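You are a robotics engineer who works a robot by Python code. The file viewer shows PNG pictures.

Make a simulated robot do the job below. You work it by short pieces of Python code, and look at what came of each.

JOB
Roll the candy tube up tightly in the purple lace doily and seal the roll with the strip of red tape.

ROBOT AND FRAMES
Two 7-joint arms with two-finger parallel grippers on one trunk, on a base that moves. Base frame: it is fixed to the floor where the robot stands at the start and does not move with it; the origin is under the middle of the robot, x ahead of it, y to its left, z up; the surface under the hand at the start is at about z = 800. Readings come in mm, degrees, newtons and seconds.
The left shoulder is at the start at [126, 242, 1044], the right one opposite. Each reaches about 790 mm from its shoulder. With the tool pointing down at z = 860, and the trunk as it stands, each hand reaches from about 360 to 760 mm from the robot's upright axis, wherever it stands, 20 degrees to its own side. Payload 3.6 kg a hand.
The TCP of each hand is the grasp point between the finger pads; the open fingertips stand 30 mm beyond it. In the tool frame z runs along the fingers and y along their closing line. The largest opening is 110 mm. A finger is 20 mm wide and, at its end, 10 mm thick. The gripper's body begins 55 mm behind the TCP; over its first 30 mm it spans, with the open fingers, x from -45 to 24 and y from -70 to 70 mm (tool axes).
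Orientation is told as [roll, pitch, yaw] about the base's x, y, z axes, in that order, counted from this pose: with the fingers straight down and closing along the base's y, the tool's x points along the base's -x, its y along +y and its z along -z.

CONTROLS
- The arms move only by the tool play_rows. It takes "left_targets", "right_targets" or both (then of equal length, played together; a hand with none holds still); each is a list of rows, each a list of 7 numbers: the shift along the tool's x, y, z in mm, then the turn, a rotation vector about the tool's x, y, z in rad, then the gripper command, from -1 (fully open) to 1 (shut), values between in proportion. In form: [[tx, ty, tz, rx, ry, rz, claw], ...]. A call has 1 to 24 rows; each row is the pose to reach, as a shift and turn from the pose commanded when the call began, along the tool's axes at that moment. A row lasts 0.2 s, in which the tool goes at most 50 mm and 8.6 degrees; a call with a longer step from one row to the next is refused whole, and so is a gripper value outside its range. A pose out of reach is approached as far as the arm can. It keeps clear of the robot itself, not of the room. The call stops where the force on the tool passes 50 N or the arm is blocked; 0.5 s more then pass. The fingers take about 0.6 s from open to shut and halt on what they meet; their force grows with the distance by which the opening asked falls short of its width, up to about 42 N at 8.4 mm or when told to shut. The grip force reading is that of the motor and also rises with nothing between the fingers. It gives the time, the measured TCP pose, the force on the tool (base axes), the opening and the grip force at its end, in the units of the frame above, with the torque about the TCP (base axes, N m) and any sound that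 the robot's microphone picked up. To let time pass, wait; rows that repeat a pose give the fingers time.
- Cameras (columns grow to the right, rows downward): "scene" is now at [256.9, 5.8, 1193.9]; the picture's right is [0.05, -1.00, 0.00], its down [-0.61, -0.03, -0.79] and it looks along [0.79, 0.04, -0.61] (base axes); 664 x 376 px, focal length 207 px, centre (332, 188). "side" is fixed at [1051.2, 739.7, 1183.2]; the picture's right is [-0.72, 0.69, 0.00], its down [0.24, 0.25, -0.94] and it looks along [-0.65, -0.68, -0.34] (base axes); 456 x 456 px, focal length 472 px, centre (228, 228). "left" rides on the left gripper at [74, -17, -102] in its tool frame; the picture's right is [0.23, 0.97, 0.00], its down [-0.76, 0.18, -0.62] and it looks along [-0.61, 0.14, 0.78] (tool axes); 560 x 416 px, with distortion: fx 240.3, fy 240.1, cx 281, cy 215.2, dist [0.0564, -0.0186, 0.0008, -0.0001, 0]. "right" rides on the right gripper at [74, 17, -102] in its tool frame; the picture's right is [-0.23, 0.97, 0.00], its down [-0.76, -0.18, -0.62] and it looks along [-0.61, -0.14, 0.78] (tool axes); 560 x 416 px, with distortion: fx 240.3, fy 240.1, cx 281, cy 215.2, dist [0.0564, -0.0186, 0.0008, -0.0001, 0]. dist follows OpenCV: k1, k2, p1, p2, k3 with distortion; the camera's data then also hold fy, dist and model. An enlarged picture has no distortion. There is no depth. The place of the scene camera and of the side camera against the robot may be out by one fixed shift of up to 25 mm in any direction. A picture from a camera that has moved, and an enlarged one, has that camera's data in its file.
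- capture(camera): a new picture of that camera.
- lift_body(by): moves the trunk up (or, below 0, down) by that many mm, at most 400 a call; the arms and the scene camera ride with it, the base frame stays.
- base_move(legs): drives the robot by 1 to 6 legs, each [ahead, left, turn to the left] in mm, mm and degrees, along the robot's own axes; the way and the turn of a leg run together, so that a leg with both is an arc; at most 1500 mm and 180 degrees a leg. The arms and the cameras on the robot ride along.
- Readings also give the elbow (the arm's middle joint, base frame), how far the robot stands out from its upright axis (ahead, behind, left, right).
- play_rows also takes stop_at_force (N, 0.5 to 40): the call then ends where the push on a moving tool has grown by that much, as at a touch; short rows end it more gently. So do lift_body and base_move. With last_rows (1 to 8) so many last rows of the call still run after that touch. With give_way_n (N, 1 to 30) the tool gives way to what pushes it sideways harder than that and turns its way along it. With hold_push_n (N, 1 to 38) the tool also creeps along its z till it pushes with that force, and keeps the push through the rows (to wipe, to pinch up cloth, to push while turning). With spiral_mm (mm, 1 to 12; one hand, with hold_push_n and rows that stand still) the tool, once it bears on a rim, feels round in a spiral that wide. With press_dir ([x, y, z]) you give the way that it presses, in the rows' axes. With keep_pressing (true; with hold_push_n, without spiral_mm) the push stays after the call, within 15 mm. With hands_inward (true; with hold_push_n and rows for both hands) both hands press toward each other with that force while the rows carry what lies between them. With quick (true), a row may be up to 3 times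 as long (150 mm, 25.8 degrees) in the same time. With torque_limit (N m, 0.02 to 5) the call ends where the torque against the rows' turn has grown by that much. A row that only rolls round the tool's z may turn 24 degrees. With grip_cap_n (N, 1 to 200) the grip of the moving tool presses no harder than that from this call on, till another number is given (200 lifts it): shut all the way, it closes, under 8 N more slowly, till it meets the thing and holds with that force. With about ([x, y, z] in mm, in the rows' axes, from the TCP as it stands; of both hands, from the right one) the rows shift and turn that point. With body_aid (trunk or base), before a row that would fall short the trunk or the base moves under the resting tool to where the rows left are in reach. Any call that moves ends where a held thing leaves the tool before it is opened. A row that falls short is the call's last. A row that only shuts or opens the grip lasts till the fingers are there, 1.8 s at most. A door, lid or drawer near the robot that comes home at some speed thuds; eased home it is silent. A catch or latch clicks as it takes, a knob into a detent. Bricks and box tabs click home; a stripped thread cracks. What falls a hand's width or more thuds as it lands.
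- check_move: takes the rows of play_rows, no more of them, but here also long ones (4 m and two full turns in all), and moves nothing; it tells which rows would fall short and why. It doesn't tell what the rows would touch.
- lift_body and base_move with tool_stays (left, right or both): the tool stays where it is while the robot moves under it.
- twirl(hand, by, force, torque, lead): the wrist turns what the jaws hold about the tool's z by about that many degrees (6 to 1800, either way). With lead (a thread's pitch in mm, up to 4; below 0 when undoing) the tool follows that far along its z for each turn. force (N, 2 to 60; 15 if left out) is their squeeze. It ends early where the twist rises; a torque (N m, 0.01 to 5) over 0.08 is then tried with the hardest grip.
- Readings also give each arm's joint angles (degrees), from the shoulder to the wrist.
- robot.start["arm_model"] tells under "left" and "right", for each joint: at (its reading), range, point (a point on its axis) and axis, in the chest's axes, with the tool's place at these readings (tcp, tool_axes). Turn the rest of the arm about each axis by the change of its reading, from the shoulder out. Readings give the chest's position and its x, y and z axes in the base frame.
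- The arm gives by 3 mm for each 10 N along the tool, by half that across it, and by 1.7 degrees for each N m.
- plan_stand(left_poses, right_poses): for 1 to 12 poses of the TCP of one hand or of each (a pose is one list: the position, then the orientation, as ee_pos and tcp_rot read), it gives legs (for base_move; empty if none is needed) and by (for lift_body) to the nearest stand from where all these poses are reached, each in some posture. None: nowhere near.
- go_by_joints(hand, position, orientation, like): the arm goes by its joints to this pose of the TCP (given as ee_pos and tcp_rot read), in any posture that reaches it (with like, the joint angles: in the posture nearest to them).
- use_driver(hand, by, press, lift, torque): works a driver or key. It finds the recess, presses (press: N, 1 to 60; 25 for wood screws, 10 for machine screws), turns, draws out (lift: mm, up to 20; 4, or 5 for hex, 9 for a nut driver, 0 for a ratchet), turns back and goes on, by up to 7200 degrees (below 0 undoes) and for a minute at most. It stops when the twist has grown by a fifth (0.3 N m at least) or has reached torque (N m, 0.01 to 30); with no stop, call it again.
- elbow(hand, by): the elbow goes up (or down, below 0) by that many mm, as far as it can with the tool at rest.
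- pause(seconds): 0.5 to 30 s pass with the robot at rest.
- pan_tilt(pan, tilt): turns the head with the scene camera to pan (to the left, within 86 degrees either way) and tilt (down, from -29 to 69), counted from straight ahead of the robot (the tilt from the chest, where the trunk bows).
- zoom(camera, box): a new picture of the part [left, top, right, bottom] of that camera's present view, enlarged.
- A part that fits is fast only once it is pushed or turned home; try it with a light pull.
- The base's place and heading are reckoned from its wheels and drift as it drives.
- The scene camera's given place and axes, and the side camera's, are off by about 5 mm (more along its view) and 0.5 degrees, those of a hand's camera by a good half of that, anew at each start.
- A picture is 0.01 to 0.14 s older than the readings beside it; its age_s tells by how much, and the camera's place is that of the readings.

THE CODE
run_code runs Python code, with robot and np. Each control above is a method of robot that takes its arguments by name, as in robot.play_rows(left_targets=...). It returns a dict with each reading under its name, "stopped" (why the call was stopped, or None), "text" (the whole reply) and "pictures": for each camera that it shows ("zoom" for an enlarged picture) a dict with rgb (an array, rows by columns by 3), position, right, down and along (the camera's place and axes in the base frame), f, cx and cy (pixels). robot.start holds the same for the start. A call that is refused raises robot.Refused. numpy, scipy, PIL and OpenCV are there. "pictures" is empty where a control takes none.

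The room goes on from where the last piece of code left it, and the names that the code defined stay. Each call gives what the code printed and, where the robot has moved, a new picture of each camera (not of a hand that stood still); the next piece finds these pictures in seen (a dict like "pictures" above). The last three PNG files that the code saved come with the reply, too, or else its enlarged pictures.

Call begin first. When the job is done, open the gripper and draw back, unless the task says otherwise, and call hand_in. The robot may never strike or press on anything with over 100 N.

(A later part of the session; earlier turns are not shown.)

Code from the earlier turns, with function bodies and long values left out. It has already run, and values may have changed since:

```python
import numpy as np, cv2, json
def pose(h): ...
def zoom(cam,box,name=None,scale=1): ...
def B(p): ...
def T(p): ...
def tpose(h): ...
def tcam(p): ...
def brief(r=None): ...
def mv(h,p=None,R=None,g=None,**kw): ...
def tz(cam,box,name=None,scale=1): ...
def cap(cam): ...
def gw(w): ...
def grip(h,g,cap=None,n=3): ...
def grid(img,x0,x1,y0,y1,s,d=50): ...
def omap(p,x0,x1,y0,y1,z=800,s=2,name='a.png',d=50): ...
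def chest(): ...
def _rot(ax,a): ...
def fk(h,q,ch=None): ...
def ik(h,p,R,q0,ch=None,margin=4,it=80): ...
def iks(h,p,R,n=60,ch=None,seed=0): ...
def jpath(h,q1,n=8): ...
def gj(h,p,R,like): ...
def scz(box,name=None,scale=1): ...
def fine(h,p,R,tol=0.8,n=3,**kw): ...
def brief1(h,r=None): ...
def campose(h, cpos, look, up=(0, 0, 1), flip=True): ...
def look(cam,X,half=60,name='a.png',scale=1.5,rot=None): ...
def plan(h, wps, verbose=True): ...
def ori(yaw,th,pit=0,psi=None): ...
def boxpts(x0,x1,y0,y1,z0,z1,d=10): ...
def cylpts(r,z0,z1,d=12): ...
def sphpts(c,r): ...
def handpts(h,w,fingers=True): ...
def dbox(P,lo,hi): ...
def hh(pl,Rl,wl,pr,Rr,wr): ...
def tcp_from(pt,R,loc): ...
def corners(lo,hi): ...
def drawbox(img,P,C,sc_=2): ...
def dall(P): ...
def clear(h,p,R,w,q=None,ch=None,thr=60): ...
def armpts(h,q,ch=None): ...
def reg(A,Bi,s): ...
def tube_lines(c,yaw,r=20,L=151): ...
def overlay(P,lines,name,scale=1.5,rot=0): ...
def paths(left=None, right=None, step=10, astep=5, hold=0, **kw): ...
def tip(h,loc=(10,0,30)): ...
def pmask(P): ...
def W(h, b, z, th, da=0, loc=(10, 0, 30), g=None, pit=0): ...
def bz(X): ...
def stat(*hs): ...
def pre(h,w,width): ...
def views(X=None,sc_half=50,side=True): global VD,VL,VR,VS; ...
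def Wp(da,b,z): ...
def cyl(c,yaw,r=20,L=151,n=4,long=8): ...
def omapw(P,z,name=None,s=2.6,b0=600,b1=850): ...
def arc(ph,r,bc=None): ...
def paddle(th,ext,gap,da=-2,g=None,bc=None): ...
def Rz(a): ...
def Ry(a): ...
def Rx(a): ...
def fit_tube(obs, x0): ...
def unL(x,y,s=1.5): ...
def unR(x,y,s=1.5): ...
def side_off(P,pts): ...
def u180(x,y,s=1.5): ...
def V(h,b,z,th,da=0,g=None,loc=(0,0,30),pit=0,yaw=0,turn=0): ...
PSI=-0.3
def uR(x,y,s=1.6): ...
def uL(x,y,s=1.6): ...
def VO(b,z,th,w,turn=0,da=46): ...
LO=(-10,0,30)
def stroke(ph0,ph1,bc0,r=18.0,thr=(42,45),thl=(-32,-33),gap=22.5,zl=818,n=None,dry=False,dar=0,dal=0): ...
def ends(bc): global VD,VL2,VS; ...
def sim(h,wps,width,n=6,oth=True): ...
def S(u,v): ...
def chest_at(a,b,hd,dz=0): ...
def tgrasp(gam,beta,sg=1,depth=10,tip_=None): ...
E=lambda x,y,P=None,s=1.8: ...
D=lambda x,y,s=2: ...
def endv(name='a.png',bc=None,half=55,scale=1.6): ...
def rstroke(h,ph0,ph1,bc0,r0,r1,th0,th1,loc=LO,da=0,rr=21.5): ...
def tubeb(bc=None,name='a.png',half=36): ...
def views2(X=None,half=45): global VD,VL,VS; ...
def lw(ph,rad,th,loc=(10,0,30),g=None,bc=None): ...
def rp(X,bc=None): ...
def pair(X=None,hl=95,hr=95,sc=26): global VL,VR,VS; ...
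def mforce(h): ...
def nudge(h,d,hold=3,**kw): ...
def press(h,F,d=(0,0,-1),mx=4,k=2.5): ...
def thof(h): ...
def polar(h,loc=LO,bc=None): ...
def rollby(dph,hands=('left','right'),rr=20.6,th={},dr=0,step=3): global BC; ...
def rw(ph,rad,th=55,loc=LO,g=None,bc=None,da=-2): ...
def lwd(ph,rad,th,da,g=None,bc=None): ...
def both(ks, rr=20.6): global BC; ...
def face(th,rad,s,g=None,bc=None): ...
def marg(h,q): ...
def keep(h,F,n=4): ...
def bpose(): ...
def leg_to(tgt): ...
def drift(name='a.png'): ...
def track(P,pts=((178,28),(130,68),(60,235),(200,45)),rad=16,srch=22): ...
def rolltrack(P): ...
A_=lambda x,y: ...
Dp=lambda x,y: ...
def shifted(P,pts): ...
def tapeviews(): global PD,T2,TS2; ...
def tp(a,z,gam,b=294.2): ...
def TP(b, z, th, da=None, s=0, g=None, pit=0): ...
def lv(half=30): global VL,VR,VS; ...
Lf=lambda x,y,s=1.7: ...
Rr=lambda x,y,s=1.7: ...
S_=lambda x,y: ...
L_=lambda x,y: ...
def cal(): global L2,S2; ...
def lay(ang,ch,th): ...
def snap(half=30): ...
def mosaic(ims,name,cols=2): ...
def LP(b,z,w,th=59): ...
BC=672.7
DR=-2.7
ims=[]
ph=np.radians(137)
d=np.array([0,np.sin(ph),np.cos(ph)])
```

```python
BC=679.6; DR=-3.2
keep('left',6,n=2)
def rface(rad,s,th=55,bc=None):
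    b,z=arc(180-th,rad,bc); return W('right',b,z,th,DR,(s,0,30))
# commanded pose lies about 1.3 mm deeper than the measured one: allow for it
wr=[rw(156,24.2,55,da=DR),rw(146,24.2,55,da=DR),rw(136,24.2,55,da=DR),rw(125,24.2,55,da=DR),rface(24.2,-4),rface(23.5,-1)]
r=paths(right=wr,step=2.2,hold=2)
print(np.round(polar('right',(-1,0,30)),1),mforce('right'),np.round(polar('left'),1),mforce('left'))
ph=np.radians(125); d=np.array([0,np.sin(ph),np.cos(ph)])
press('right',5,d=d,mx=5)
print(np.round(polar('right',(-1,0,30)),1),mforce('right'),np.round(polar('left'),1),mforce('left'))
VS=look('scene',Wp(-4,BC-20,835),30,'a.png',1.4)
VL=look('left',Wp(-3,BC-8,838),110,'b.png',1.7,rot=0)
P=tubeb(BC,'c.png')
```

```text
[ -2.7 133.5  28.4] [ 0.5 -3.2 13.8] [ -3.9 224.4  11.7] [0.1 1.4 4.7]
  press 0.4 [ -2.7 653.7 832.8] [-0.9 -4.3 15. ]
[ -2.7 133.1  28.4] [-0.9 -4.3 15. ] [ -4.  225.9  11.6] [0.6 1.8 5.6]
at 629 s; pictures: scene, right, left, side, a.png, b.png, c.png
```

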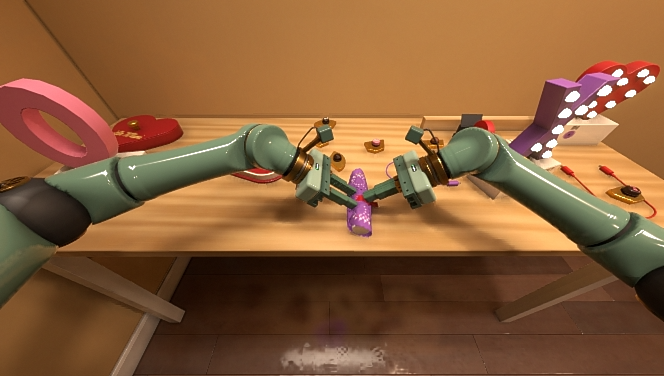

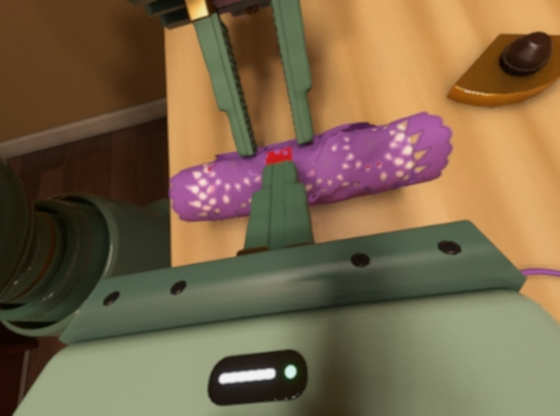

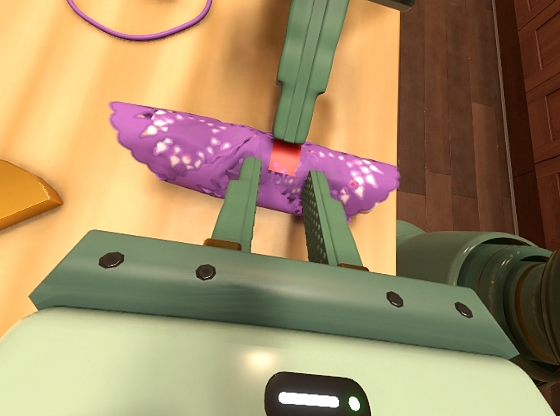

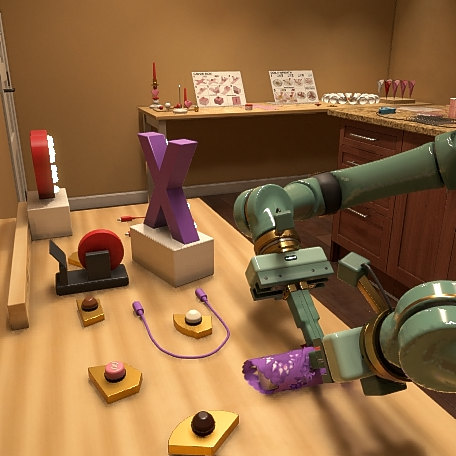

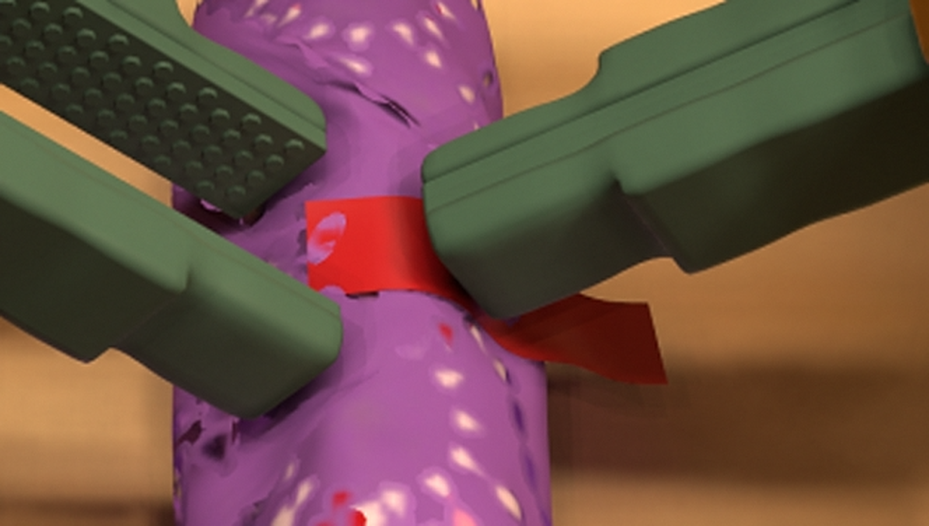

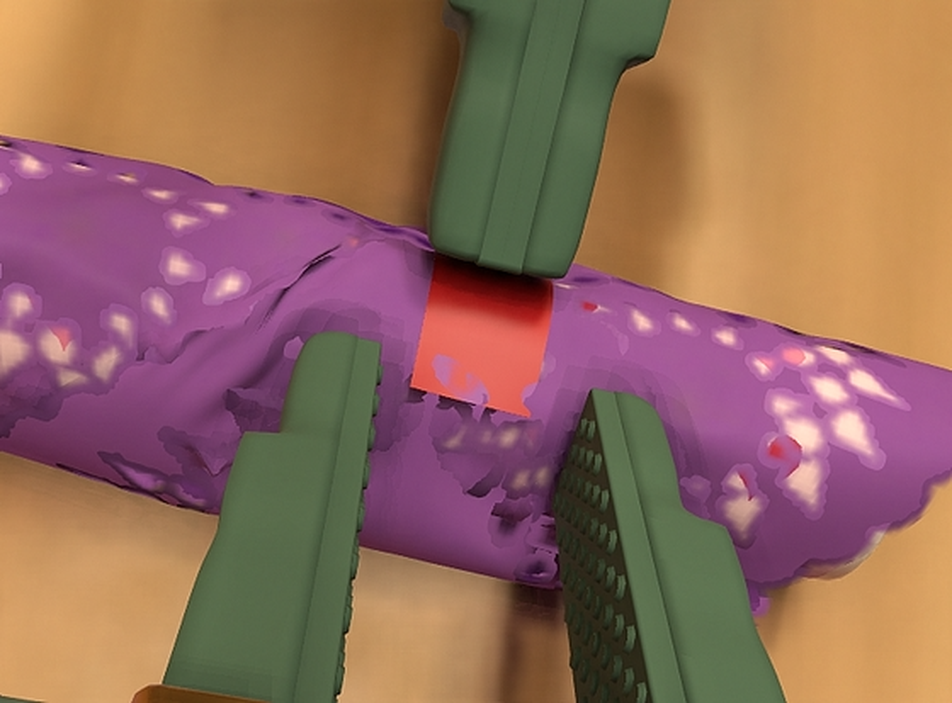

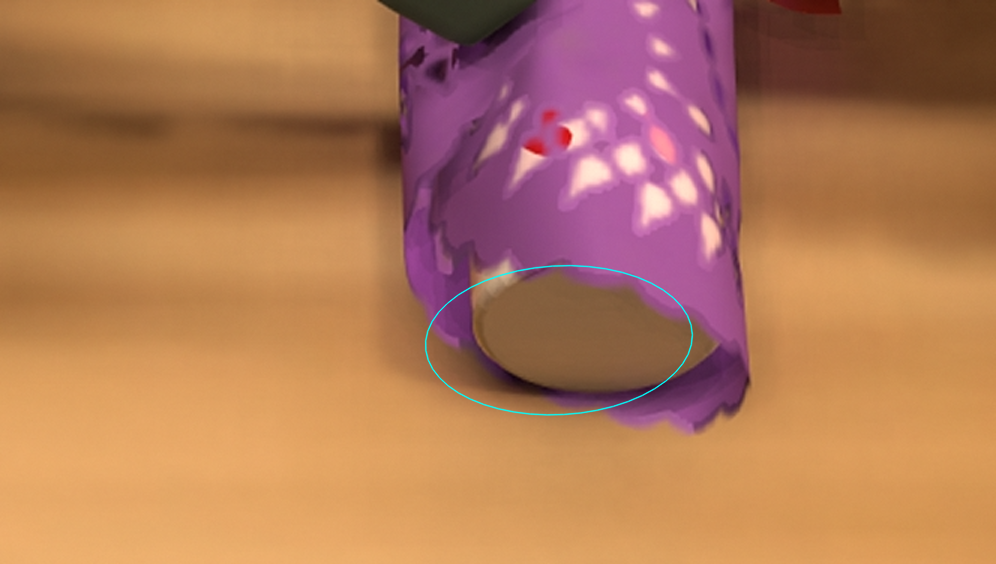

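```python
BC=673.8
print(np.round(polar('right'),1),np.round(polar('left'),1))
nudge('right',[0,0.2,1.3],hold=2); print(np.round(polar('right'),1),mforce('right'),np.round(polar('left'),1),mforce('left'))
def roll_r(dph,dr=0,rr=19.8,lsh=None,step=2):
    global BC
    da,ph,rad=polar('right'); t0=thof('right')
    wr,bc=rstroke('right',ph,ph+dph,BC,rad,rad+dr,t0,t0,LO,da,rr)
    if lsh is None: r=paths(right=wr,step=step,hold=3)
    else:
        pl,Rl=tpose('left'); n=len(wr)
        wl=[(pl+(np.array([0,bc-BC,0])+np.array(lsh,float))*(k+1)/n,Rl,None) for k in range(n)]
        r=paths(left=wl,right=wr,step=step,hold=3)
    BC=bc; print('BC',round(BC,1),np.round(polar('right'),1),mforce('right'),np.round(polar('left'),1),mforce('left'))
roll_r(15,dr=-0.5,lsh=[0,2,0.5])
VS=look('scene',Wp(-4,BC-20,835),30,'a.png',1.4)
VL=look('left',Wp(-3,BC-8,838),110,'b.png',1.7,rot=0)
P=tubeb(BC,'c.png')
```

```text
[ -2.7 120.9  23.4] [ -4.  240.2  16.3]
[ -2.7 121.4  23.3] [-1.2 -5.7 13.6] [ -3.9 240.7  16.5] [0.7 3.4 5.3]
BC 679.0 [ -2.4 131.   21.3] [ 0.5 -7.3  8. ] [ -3.3 251.   20.1] [0.8 4.9 3. ]
at 632 s; pictures: scene, right, left, side, a.png, b.png, c.png
```

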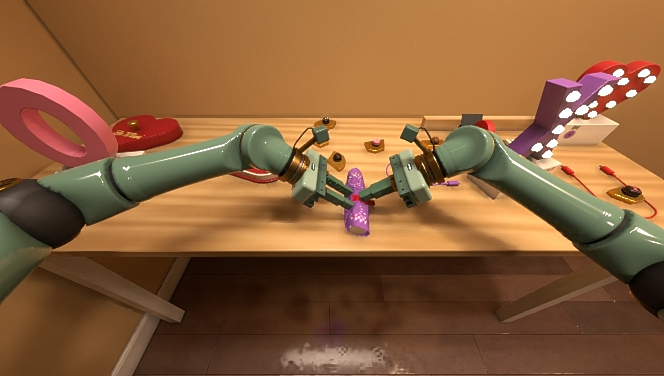

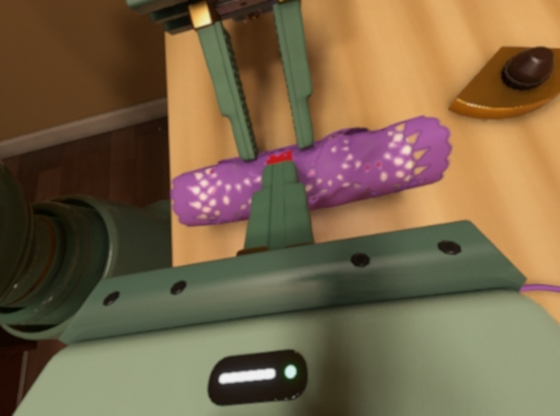

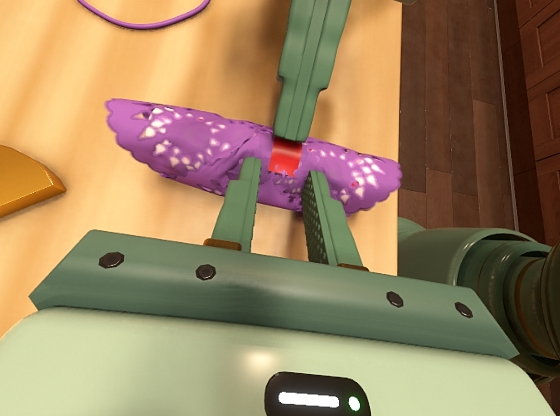

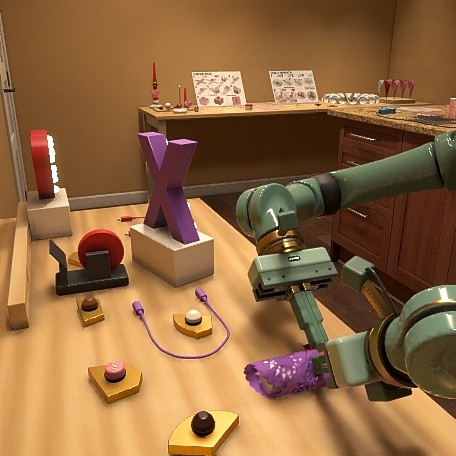

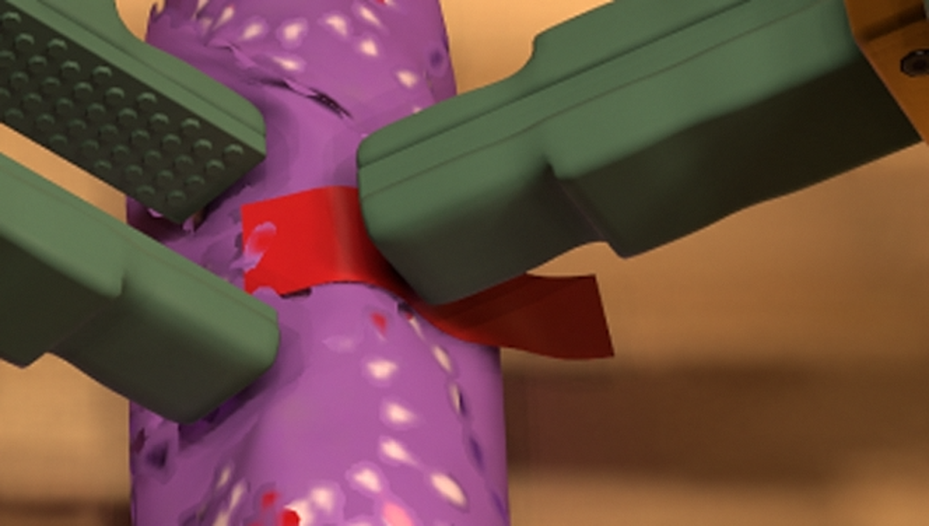

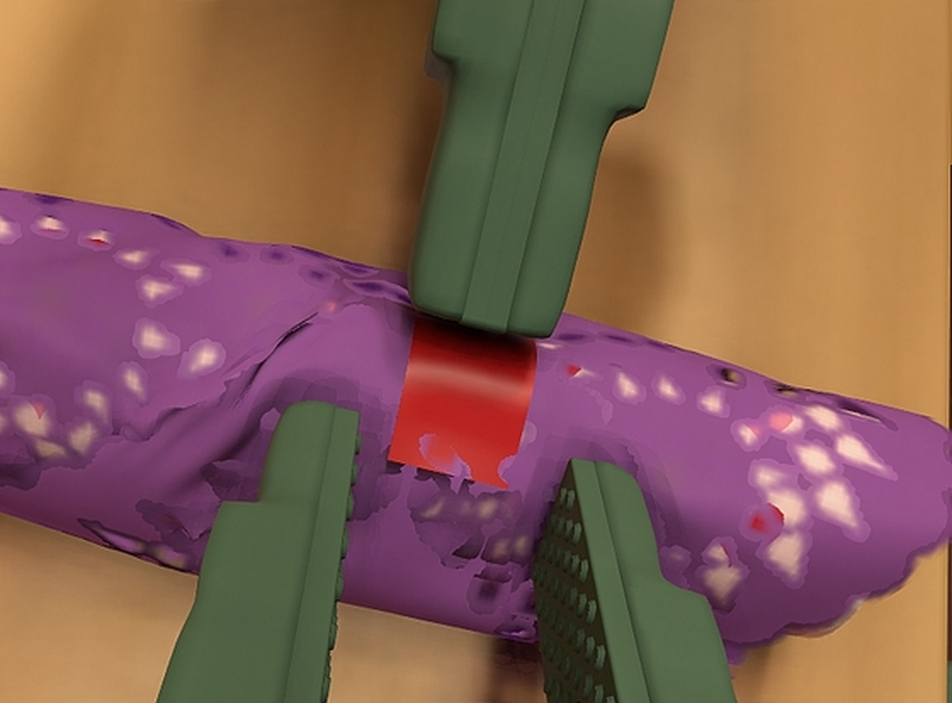

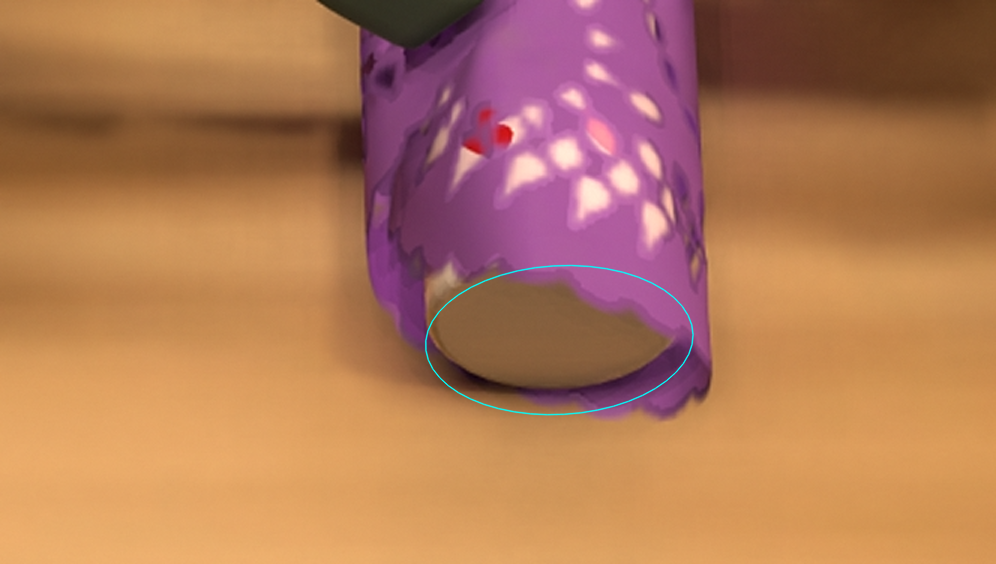

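```python
VS=look('scene',Wp(-10,BC,822),66,None)
VD=tz('side',[235,310,385,420])
VL=look('left',Wp(0,BC,825),165,None)
VR=look('right',Wp(0,BC,825),165,None)
def lines(bc,rs=(19.1,),L=151):
    out=[]
    for r_ in rs: out+=cyl(Wp(2,bc,820.8),PSI,r_,L,7)
    return out
overlay(VS,lines(BC+0.7),'a.png'); overlay(VL,lines(BC+0.7),'b.png'); overlay(VD,lines(BC+0.7),'c.png')
```

```text
at 632 s; pictures: a.png, b.png, c.png
```

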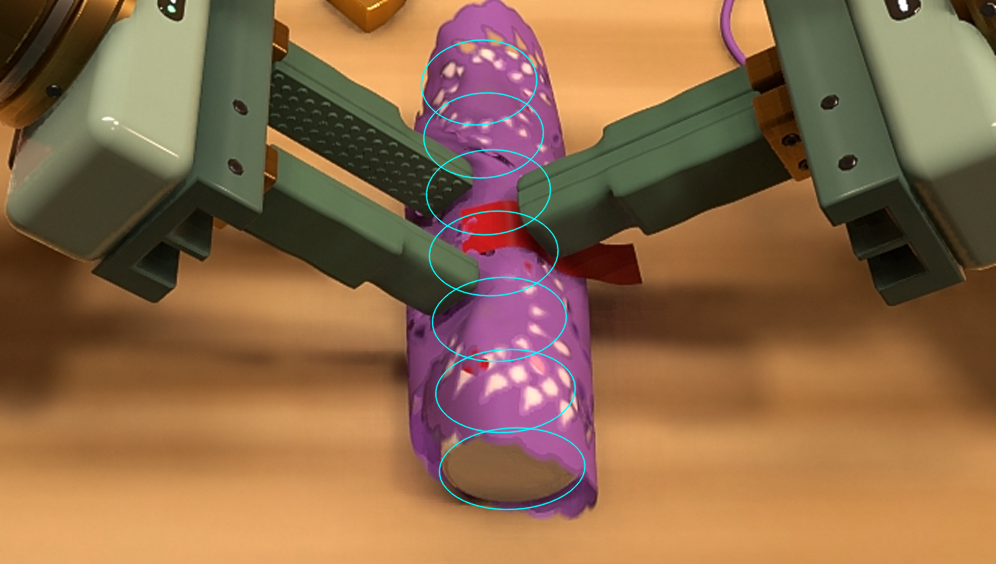

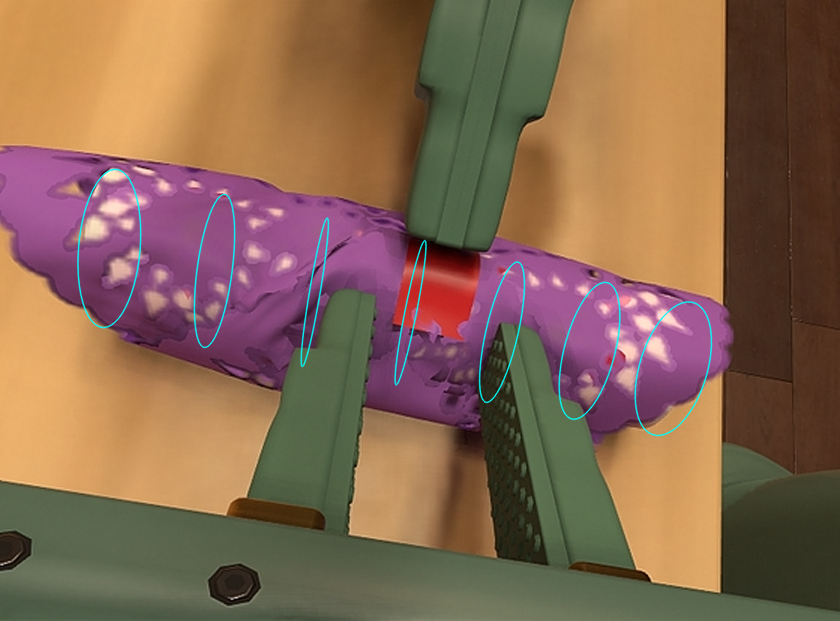

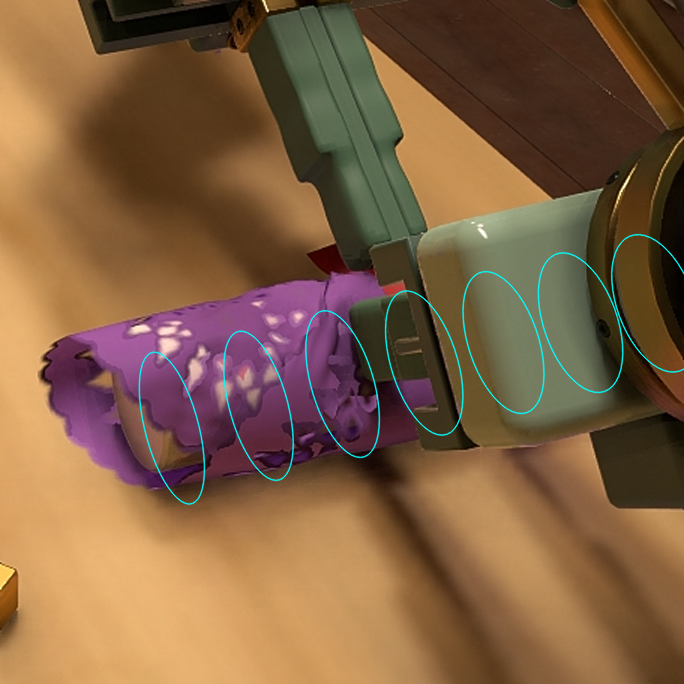

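```python
BC=679.7
nudge('left',[0,1.5,1.0],hold=2); print(np.round(polar('right'),1),mforce('right'),np.round(polar('left'),1),mforce('left'))
roll_r(15,dr=-0.3,lsh=[0,2,1.5])
ims=[np.asarray(look('scene',Wp(-4,BC-12,832),30,None)['rgb']).astype(np.uint8)]
f=mforce('right')
if np.linalg.norm(f)>3:
    roll_r(15,dr=-0.3,lsh=[0,1,1.5])
    ims.append(np.asarray(look('scene',Wp(-4,BC-12,832),30,None)['rgb']).astype(np.uint8))
mosaic(ims,'a.png',1)
VL=look('left',Wp(-3,BC-8,838),110,'b.png',1.7,rot=0)
P=tubeb(BC,'c.png')
```

```text
[ -2.2 130.2  21.7] [ 0.3 -6.7  7.8] [ -3.2 250.5  19.7] [-0.1  3.7  1.3]
BC 684.9 [ -0.6 146.5  21.3] [ 0.3 -2.3  4.6] [ -3.7 249.3  21.3] [-0.1  1.4 -0.1]
BC 690.1 [ -2.4 162.9  20.5] [ 0.1 -3.1  5.9] [ -2.7 245.7  21.7] [-0.7  1.7  0.4]
at 637 s; pictures: scene, right, left, side, a.png, b.png, c.png
```

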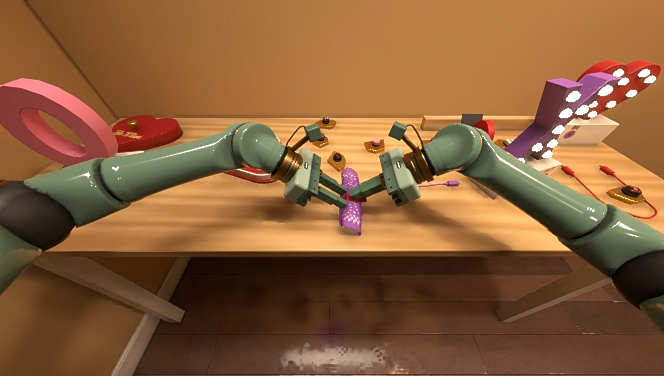

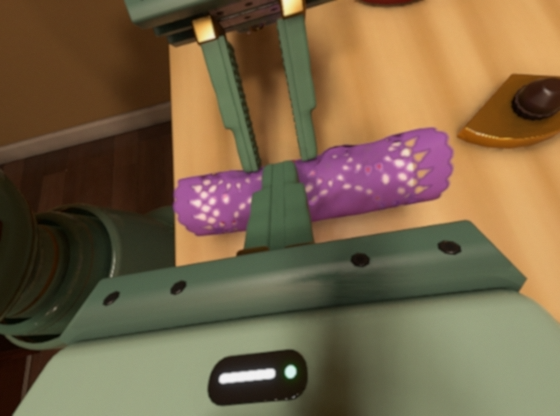

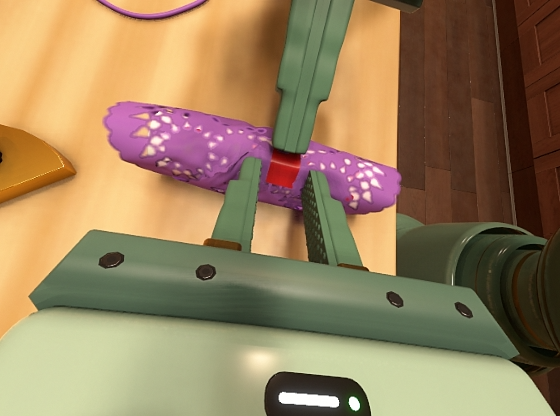

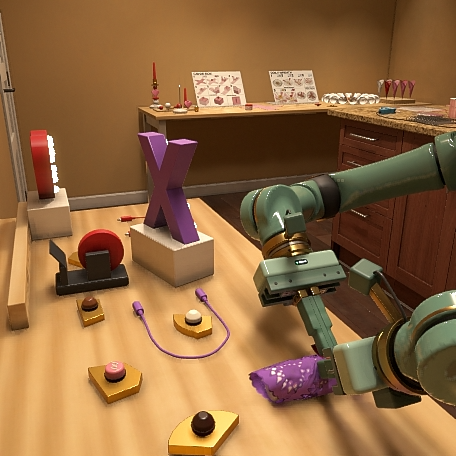

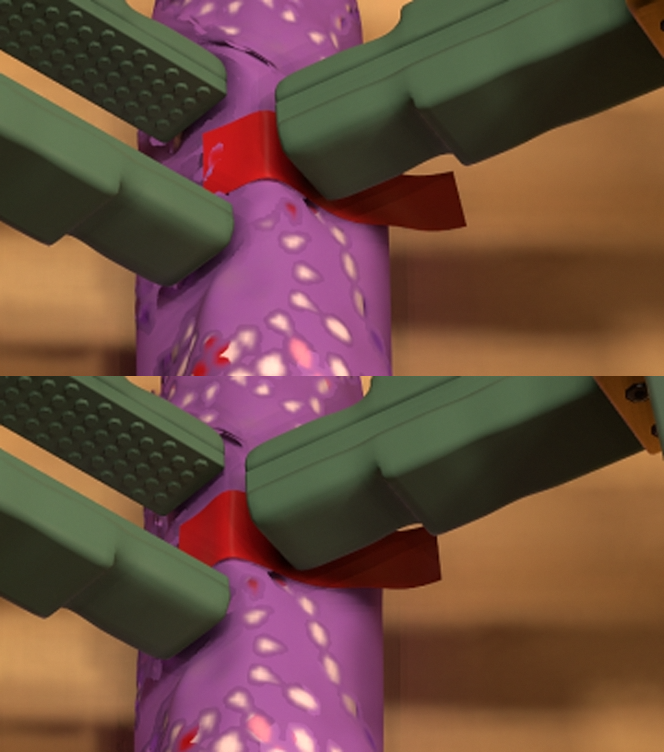

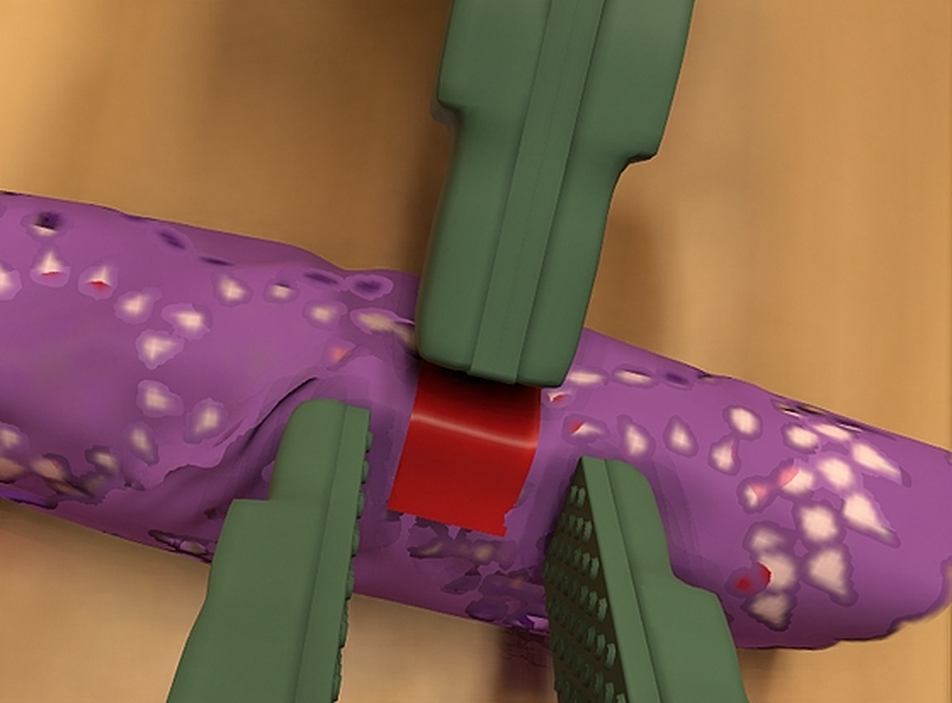

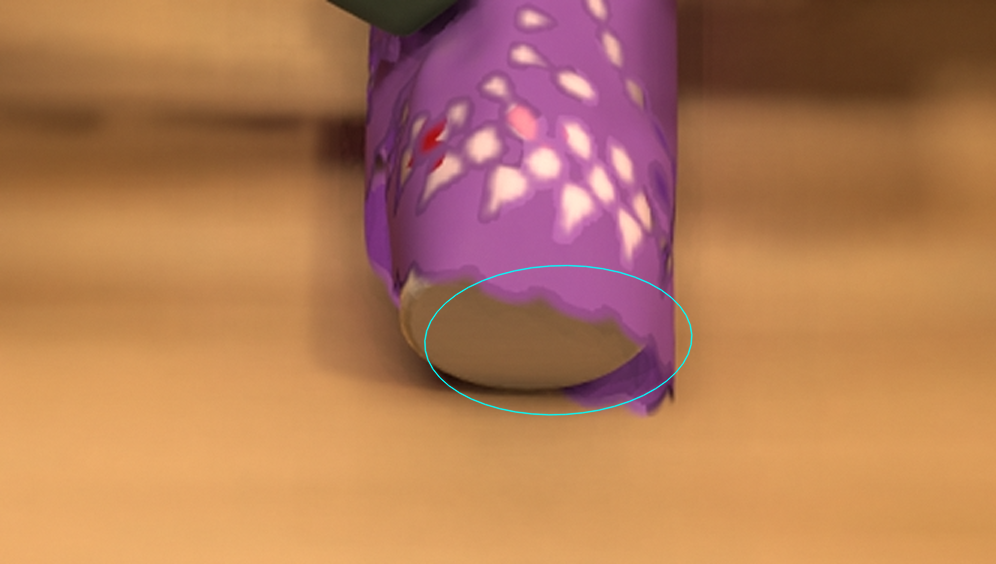

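```python
VS=look('scene',Wp(-10,BC,822),66,None)
overlay(VS,lines(BC+2),'a.png')
VS2=look('scene',Wp(-10,BC-15,838),17,'b.png',1.5)
VR=look('right',Wp(0,BC,825),165,None); overlay(VR,lines(BC+2),'c.png',rot=180)
```

```text
at 637 s; pictures: a.png, b.png, c.png
```

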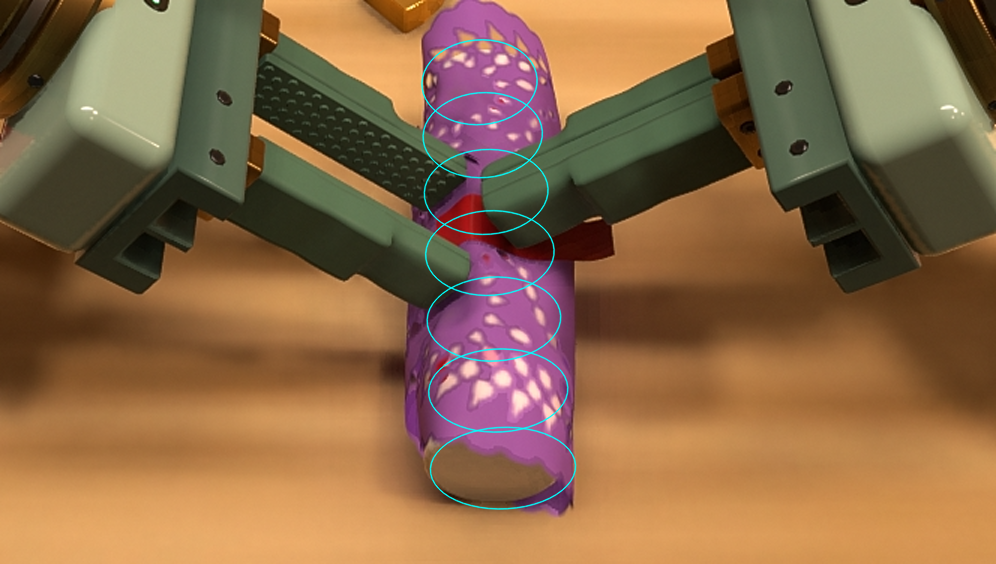

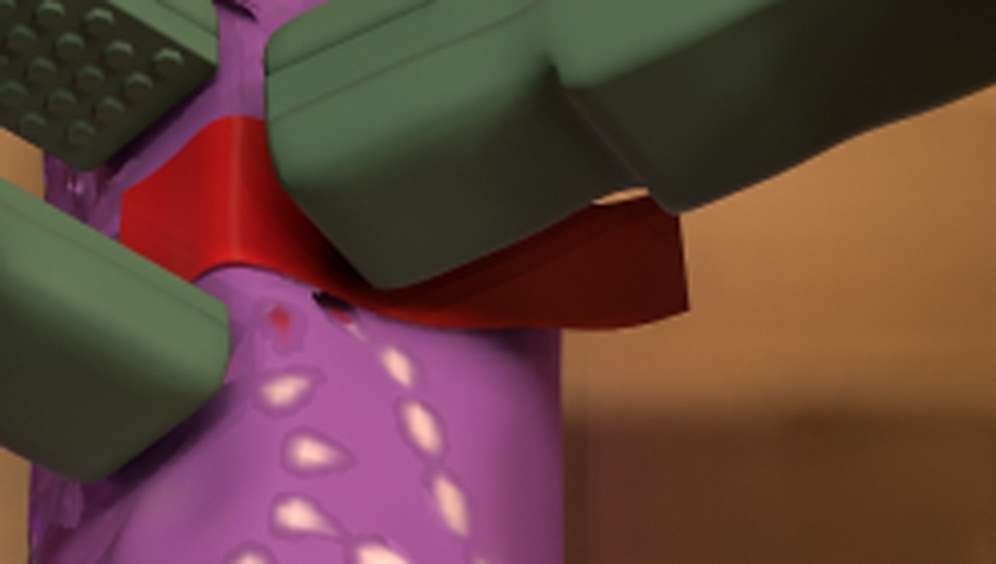

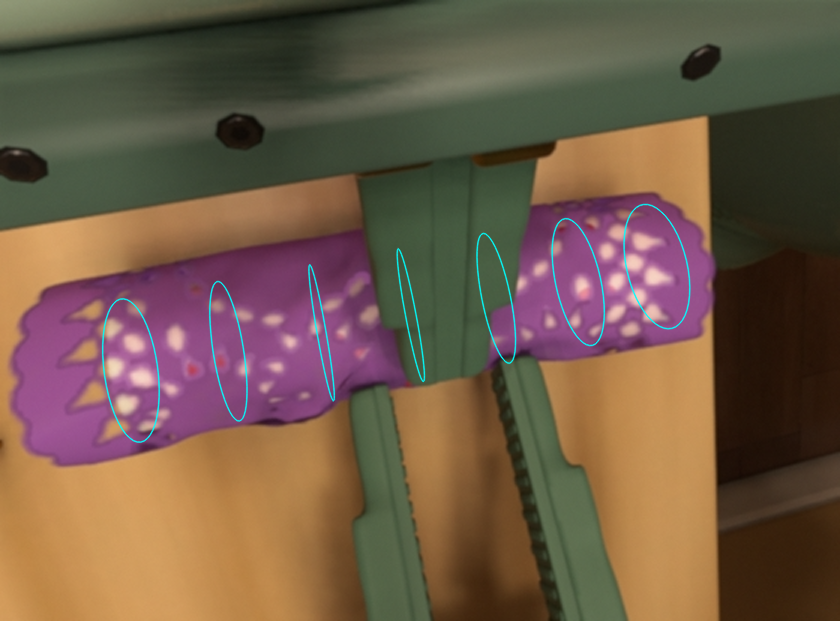

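```python
BC=692.2
print(np.round(polar('right'),1))
roll_r(20,dr=-0.5,lsh=[0,4,2],rr=20.6)
keep('right',6.5); print(np.round(polar('right'),1),mforce('right'),mforce('left'))
pl,Rl=tpose('left')
r=paths(left=[(pl+np.array([0,12,8.]),Rl,None),(pl+np.array([0,85,45.]),Rl,None)],step=8,hold=2)
stat()
P=tubeb(BC,'c.png')
VS2=look('scene',Wp(-10,BC-10,838),22,'b.png',1.5)
q=bz(tip('right',LO))
for th in (70,75,80):
    print(th); sim('right',[W('right',q[1],q[2],th,q[0],LO),W('right',q[1]+70,q[2]-7,th,q[0],LO)],1)
```

```text
[ -2.4 157.4  21.2]
BC 699.4 [ -1.3 185.3  19.4] [-0.5 -0.8  7.4] [ -3.5 247.6  24.2] [0.1 0.9 0.2]
[ -1.8 182.7  19.8] [ 0.1 -0.6  6.3] [-0.7  1.   0.2]
t 643.1 stop None
 left: +x corner=[ -3.1 793.6 892.1] -x corner=[ -3.1 806.  876.4] th=-51.5 F=[-0.5 -0.   0.4] w=28.4 gf=0.0 q=[ 98  45 -78  98 -79  66 -66] {}
 right: +x corner=[ -1.8 711.7 857. ] -x corner=[ -1.8 700.3 840.6] th=55.3 F=[-0.2  0.1  4.9] w=0.2 gf=26.4 q=[ 78  39 -60  99 -95  70 -64] {}
 hands apart 89
70
[388. 676. 860.] [ 67.  39. -51.  96. -82.  65. -77.] err 0.0 hh 89 {'cable': 35, 'tab': 37}
[388. 746. 853.] [ 69.  30. -56.  94. -88.  59. -69.] err 0.001 hh 38 {'cable': 38, 'tab': 30, 'armtab': 39}
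75
[388. 674. 858.] [ 63.  39. -48.  95. -78.  64. -82.] err 0.0 hh 90 {'cable': 28, 'tab': 29, 'armtab': 36}
[388. 744. 851.] [ 65.  30. -53.  93. -84.  58. -75.] err 0.001 hh 39 {'cable': 30, 'tab': 22, 'armtab': 25}
80
[388. 673. 856.] [ 60.  37. -46.  93. -74.  64. -87.] err 0.0 hh 90 {'cable': 21, 'tab': 21, 'armtab': 21}
[388. 743. 849.] [ 62.  29. -50.  92. -79.  57. -81.] err 0.001 hh 40 {'cable': 22, 'tab': 14, 'armtab': 10}
at 643 s; pictures: scene, right, left, side, c.png, b.png
```

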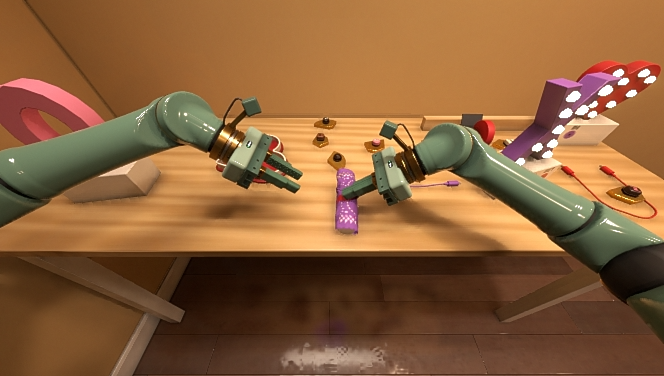

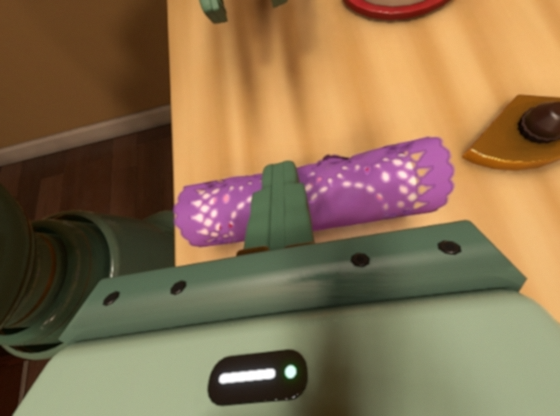

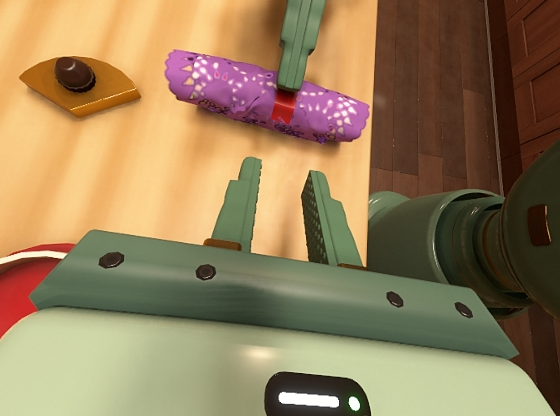

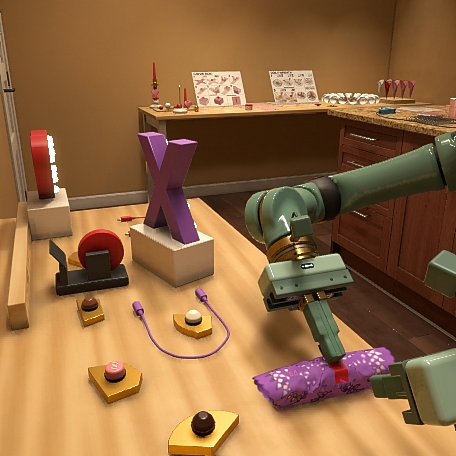

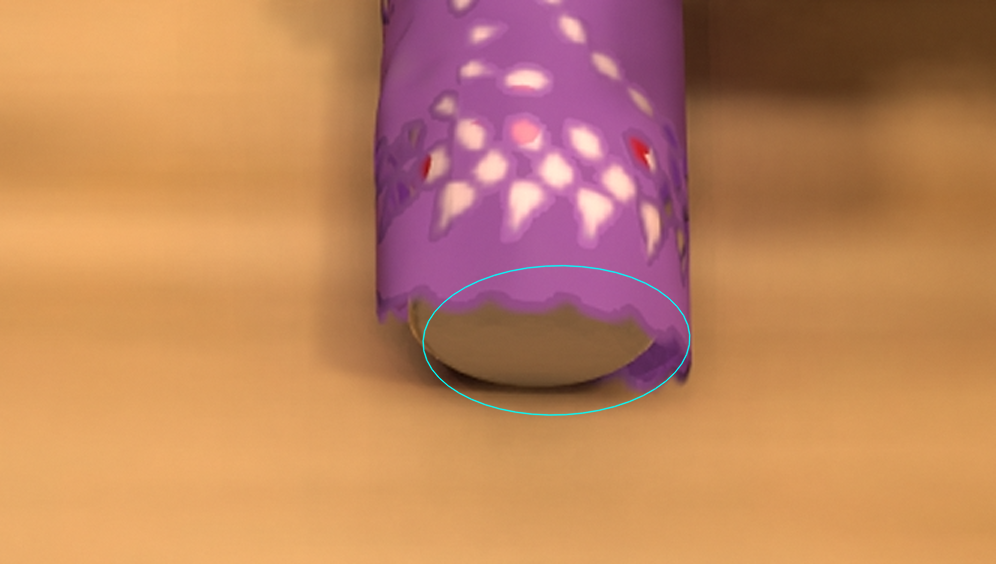

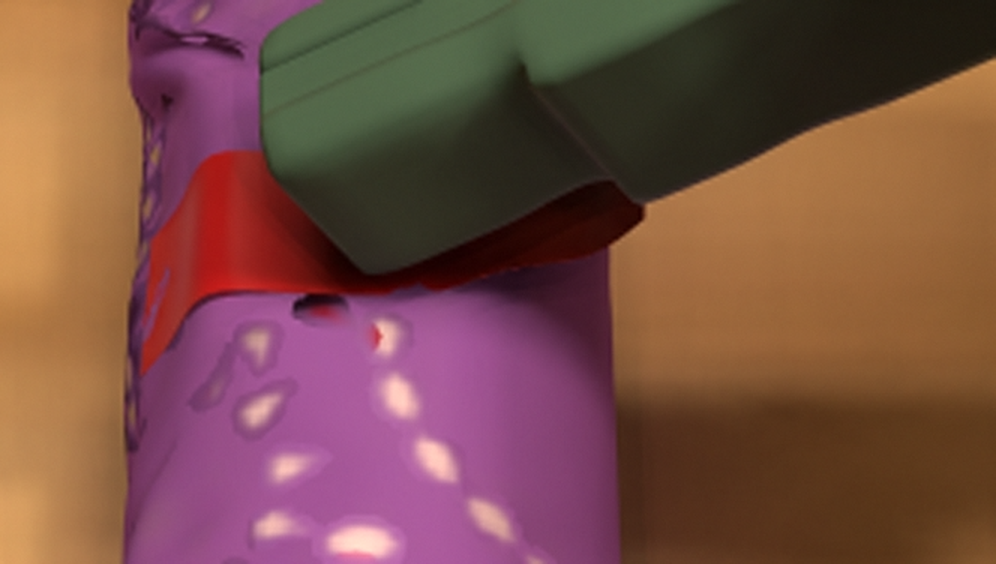

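```python
BC=700.5
VL=look('left',Wp(0,BC,825),115,'a.png',1.8,rot=0)
VD=tz('side',[245,320,405,430],'b.png',2.0)
VR=look('right',Wp(0,BC,825),150,'c.png',1.7,rot=180)
```

```text
at 643 s; pictures: a.png, b.png, c.png
```

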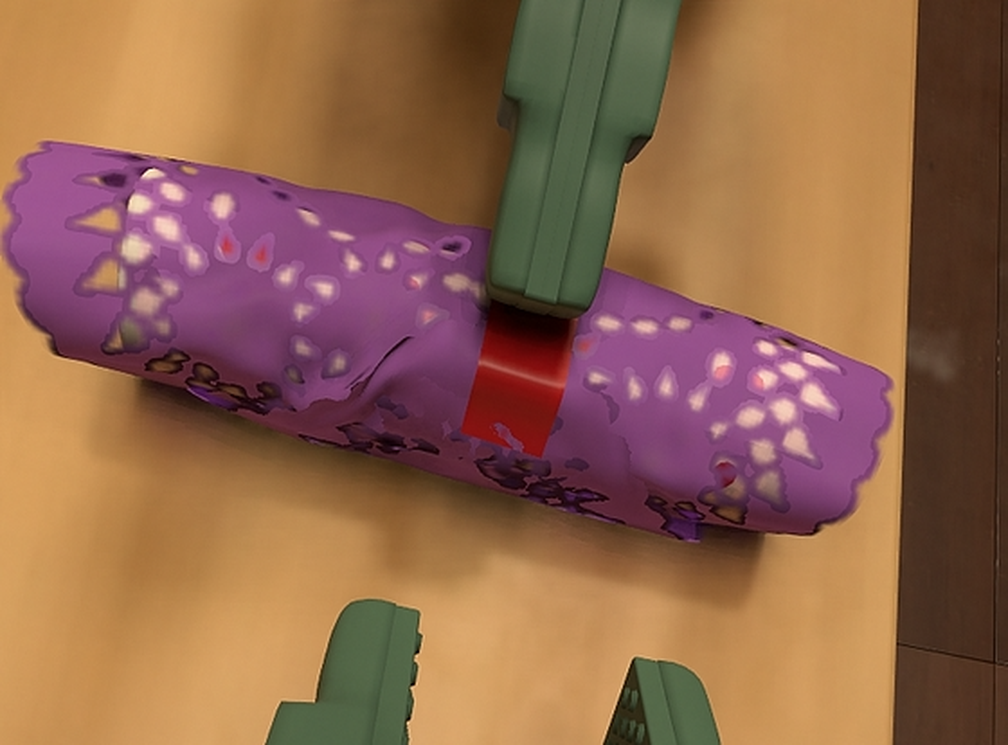

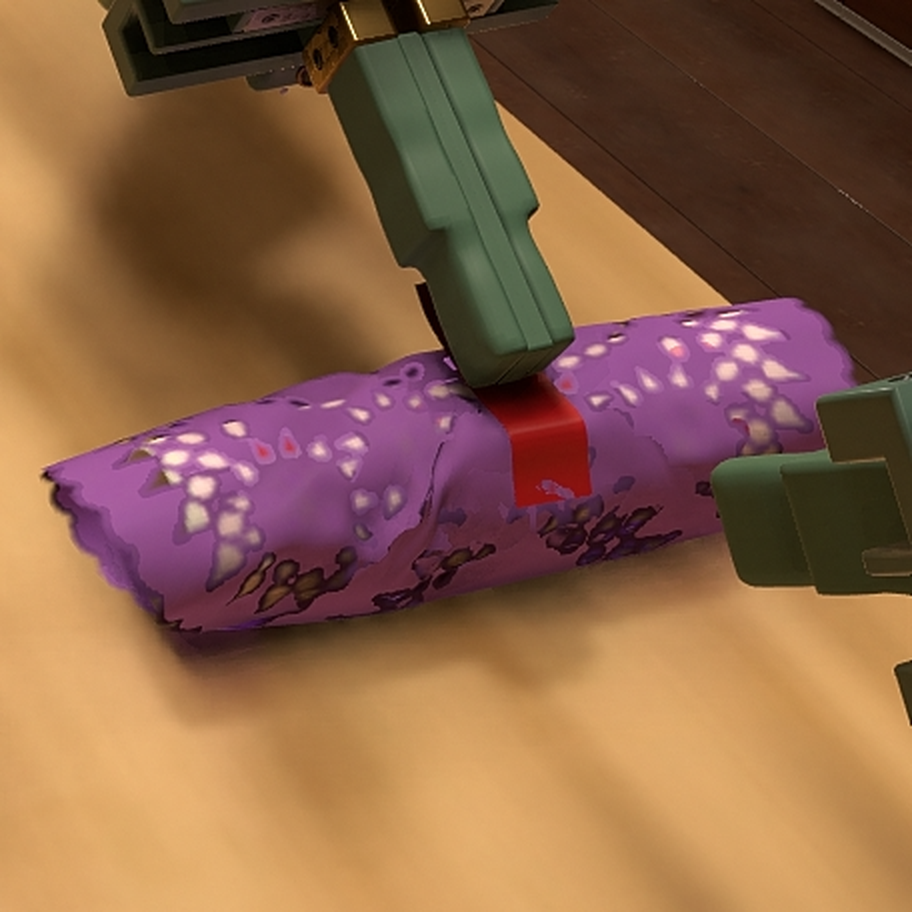

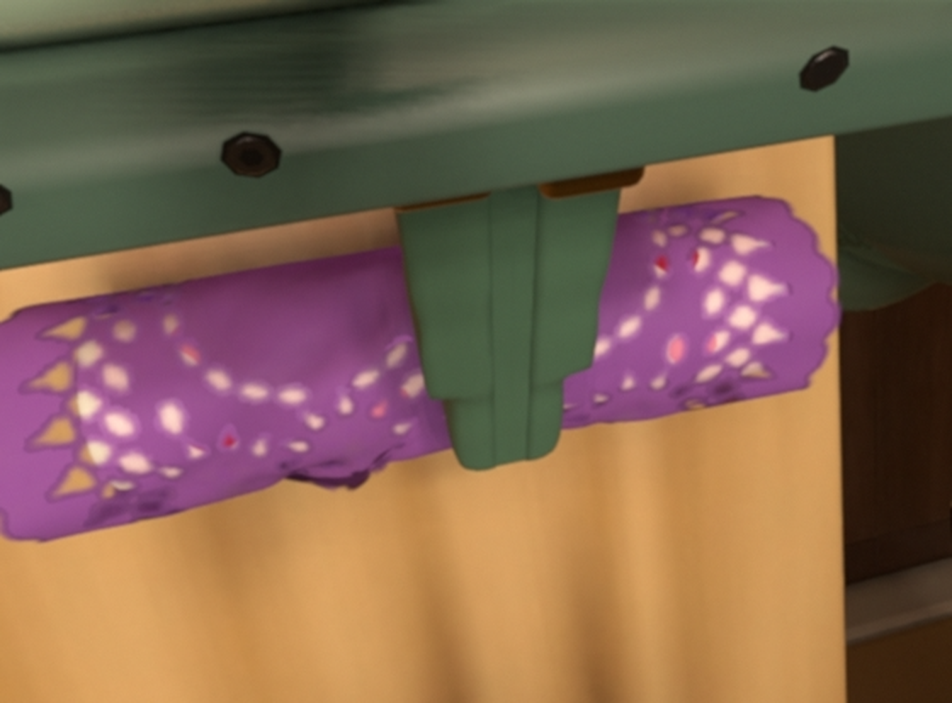

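```python
pl,Rl=tpose('left'); wL=(pl+np.array([0,25,5.]),Rl,None); sim('left',[wL],28)
r=paths(left=[wL],step=8,hold=1)
def pushpath(wps,F=6.5,step=2,astep=2,hold=3):
    p,R=tpose('right'); d=R.T@np.array([0,-0.1,-1.]); d/=np.linalg.norm(d)
    return paths(right=wps,step=step,astep=astep,hold=hold,hold_push_n=F,press_dir=[float(x) for x in d])
da,ph,rad=polar('right'); print(da,ph,rad)
wr,bc=rstroke('right',ph,ph+8,BC,rad,rad+0.6,thof('right'),75,LO,da,20.6)
r=pushpath(wr); BC=bc
print(r['stopped'],np.round(polar('right'),1),mforce('right')); stat()
P=tubeb(BC,'c.png')
VS2=look('scene',Wp(-10,BC-10,838),26,'b.png',1.5)
VD=tz('side',[265,320,425,430],'a.png',2.0)
```

```text
[387. 848. 908.] [ 98.  48. -78.  98. -77.  69. -70.] err 0.0 hh 93 {}
-1.9603318695661227 179.34892976315143 19.668605415063986
None [ -0.7 189.   18.7] [0.  0.3 4.3]
t 647.2 stop None
 left: +x corner=[ -4.2 819.5 896.8] -x corner=[ -4.3 831.9 881.1] th=-51.6 F=[-0.4 -0.3 -0.3] w=28.4 gf=0.0 q=[ 98  48 -78  98 -77  69 -70] {}
 right: +x corner=[ -0.7 711.5 858.6] -x corner=[ -0.7 706.3 839.3] th=75.0 F=[0.  0.  5.9] w=0.2 gf=26.5 q=[ 63  37 -49  94 -78  64 -82] {}
 hands apart 115
at 647 s; pictures: scene, right, left, side, c.png, b.png, a.png
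```

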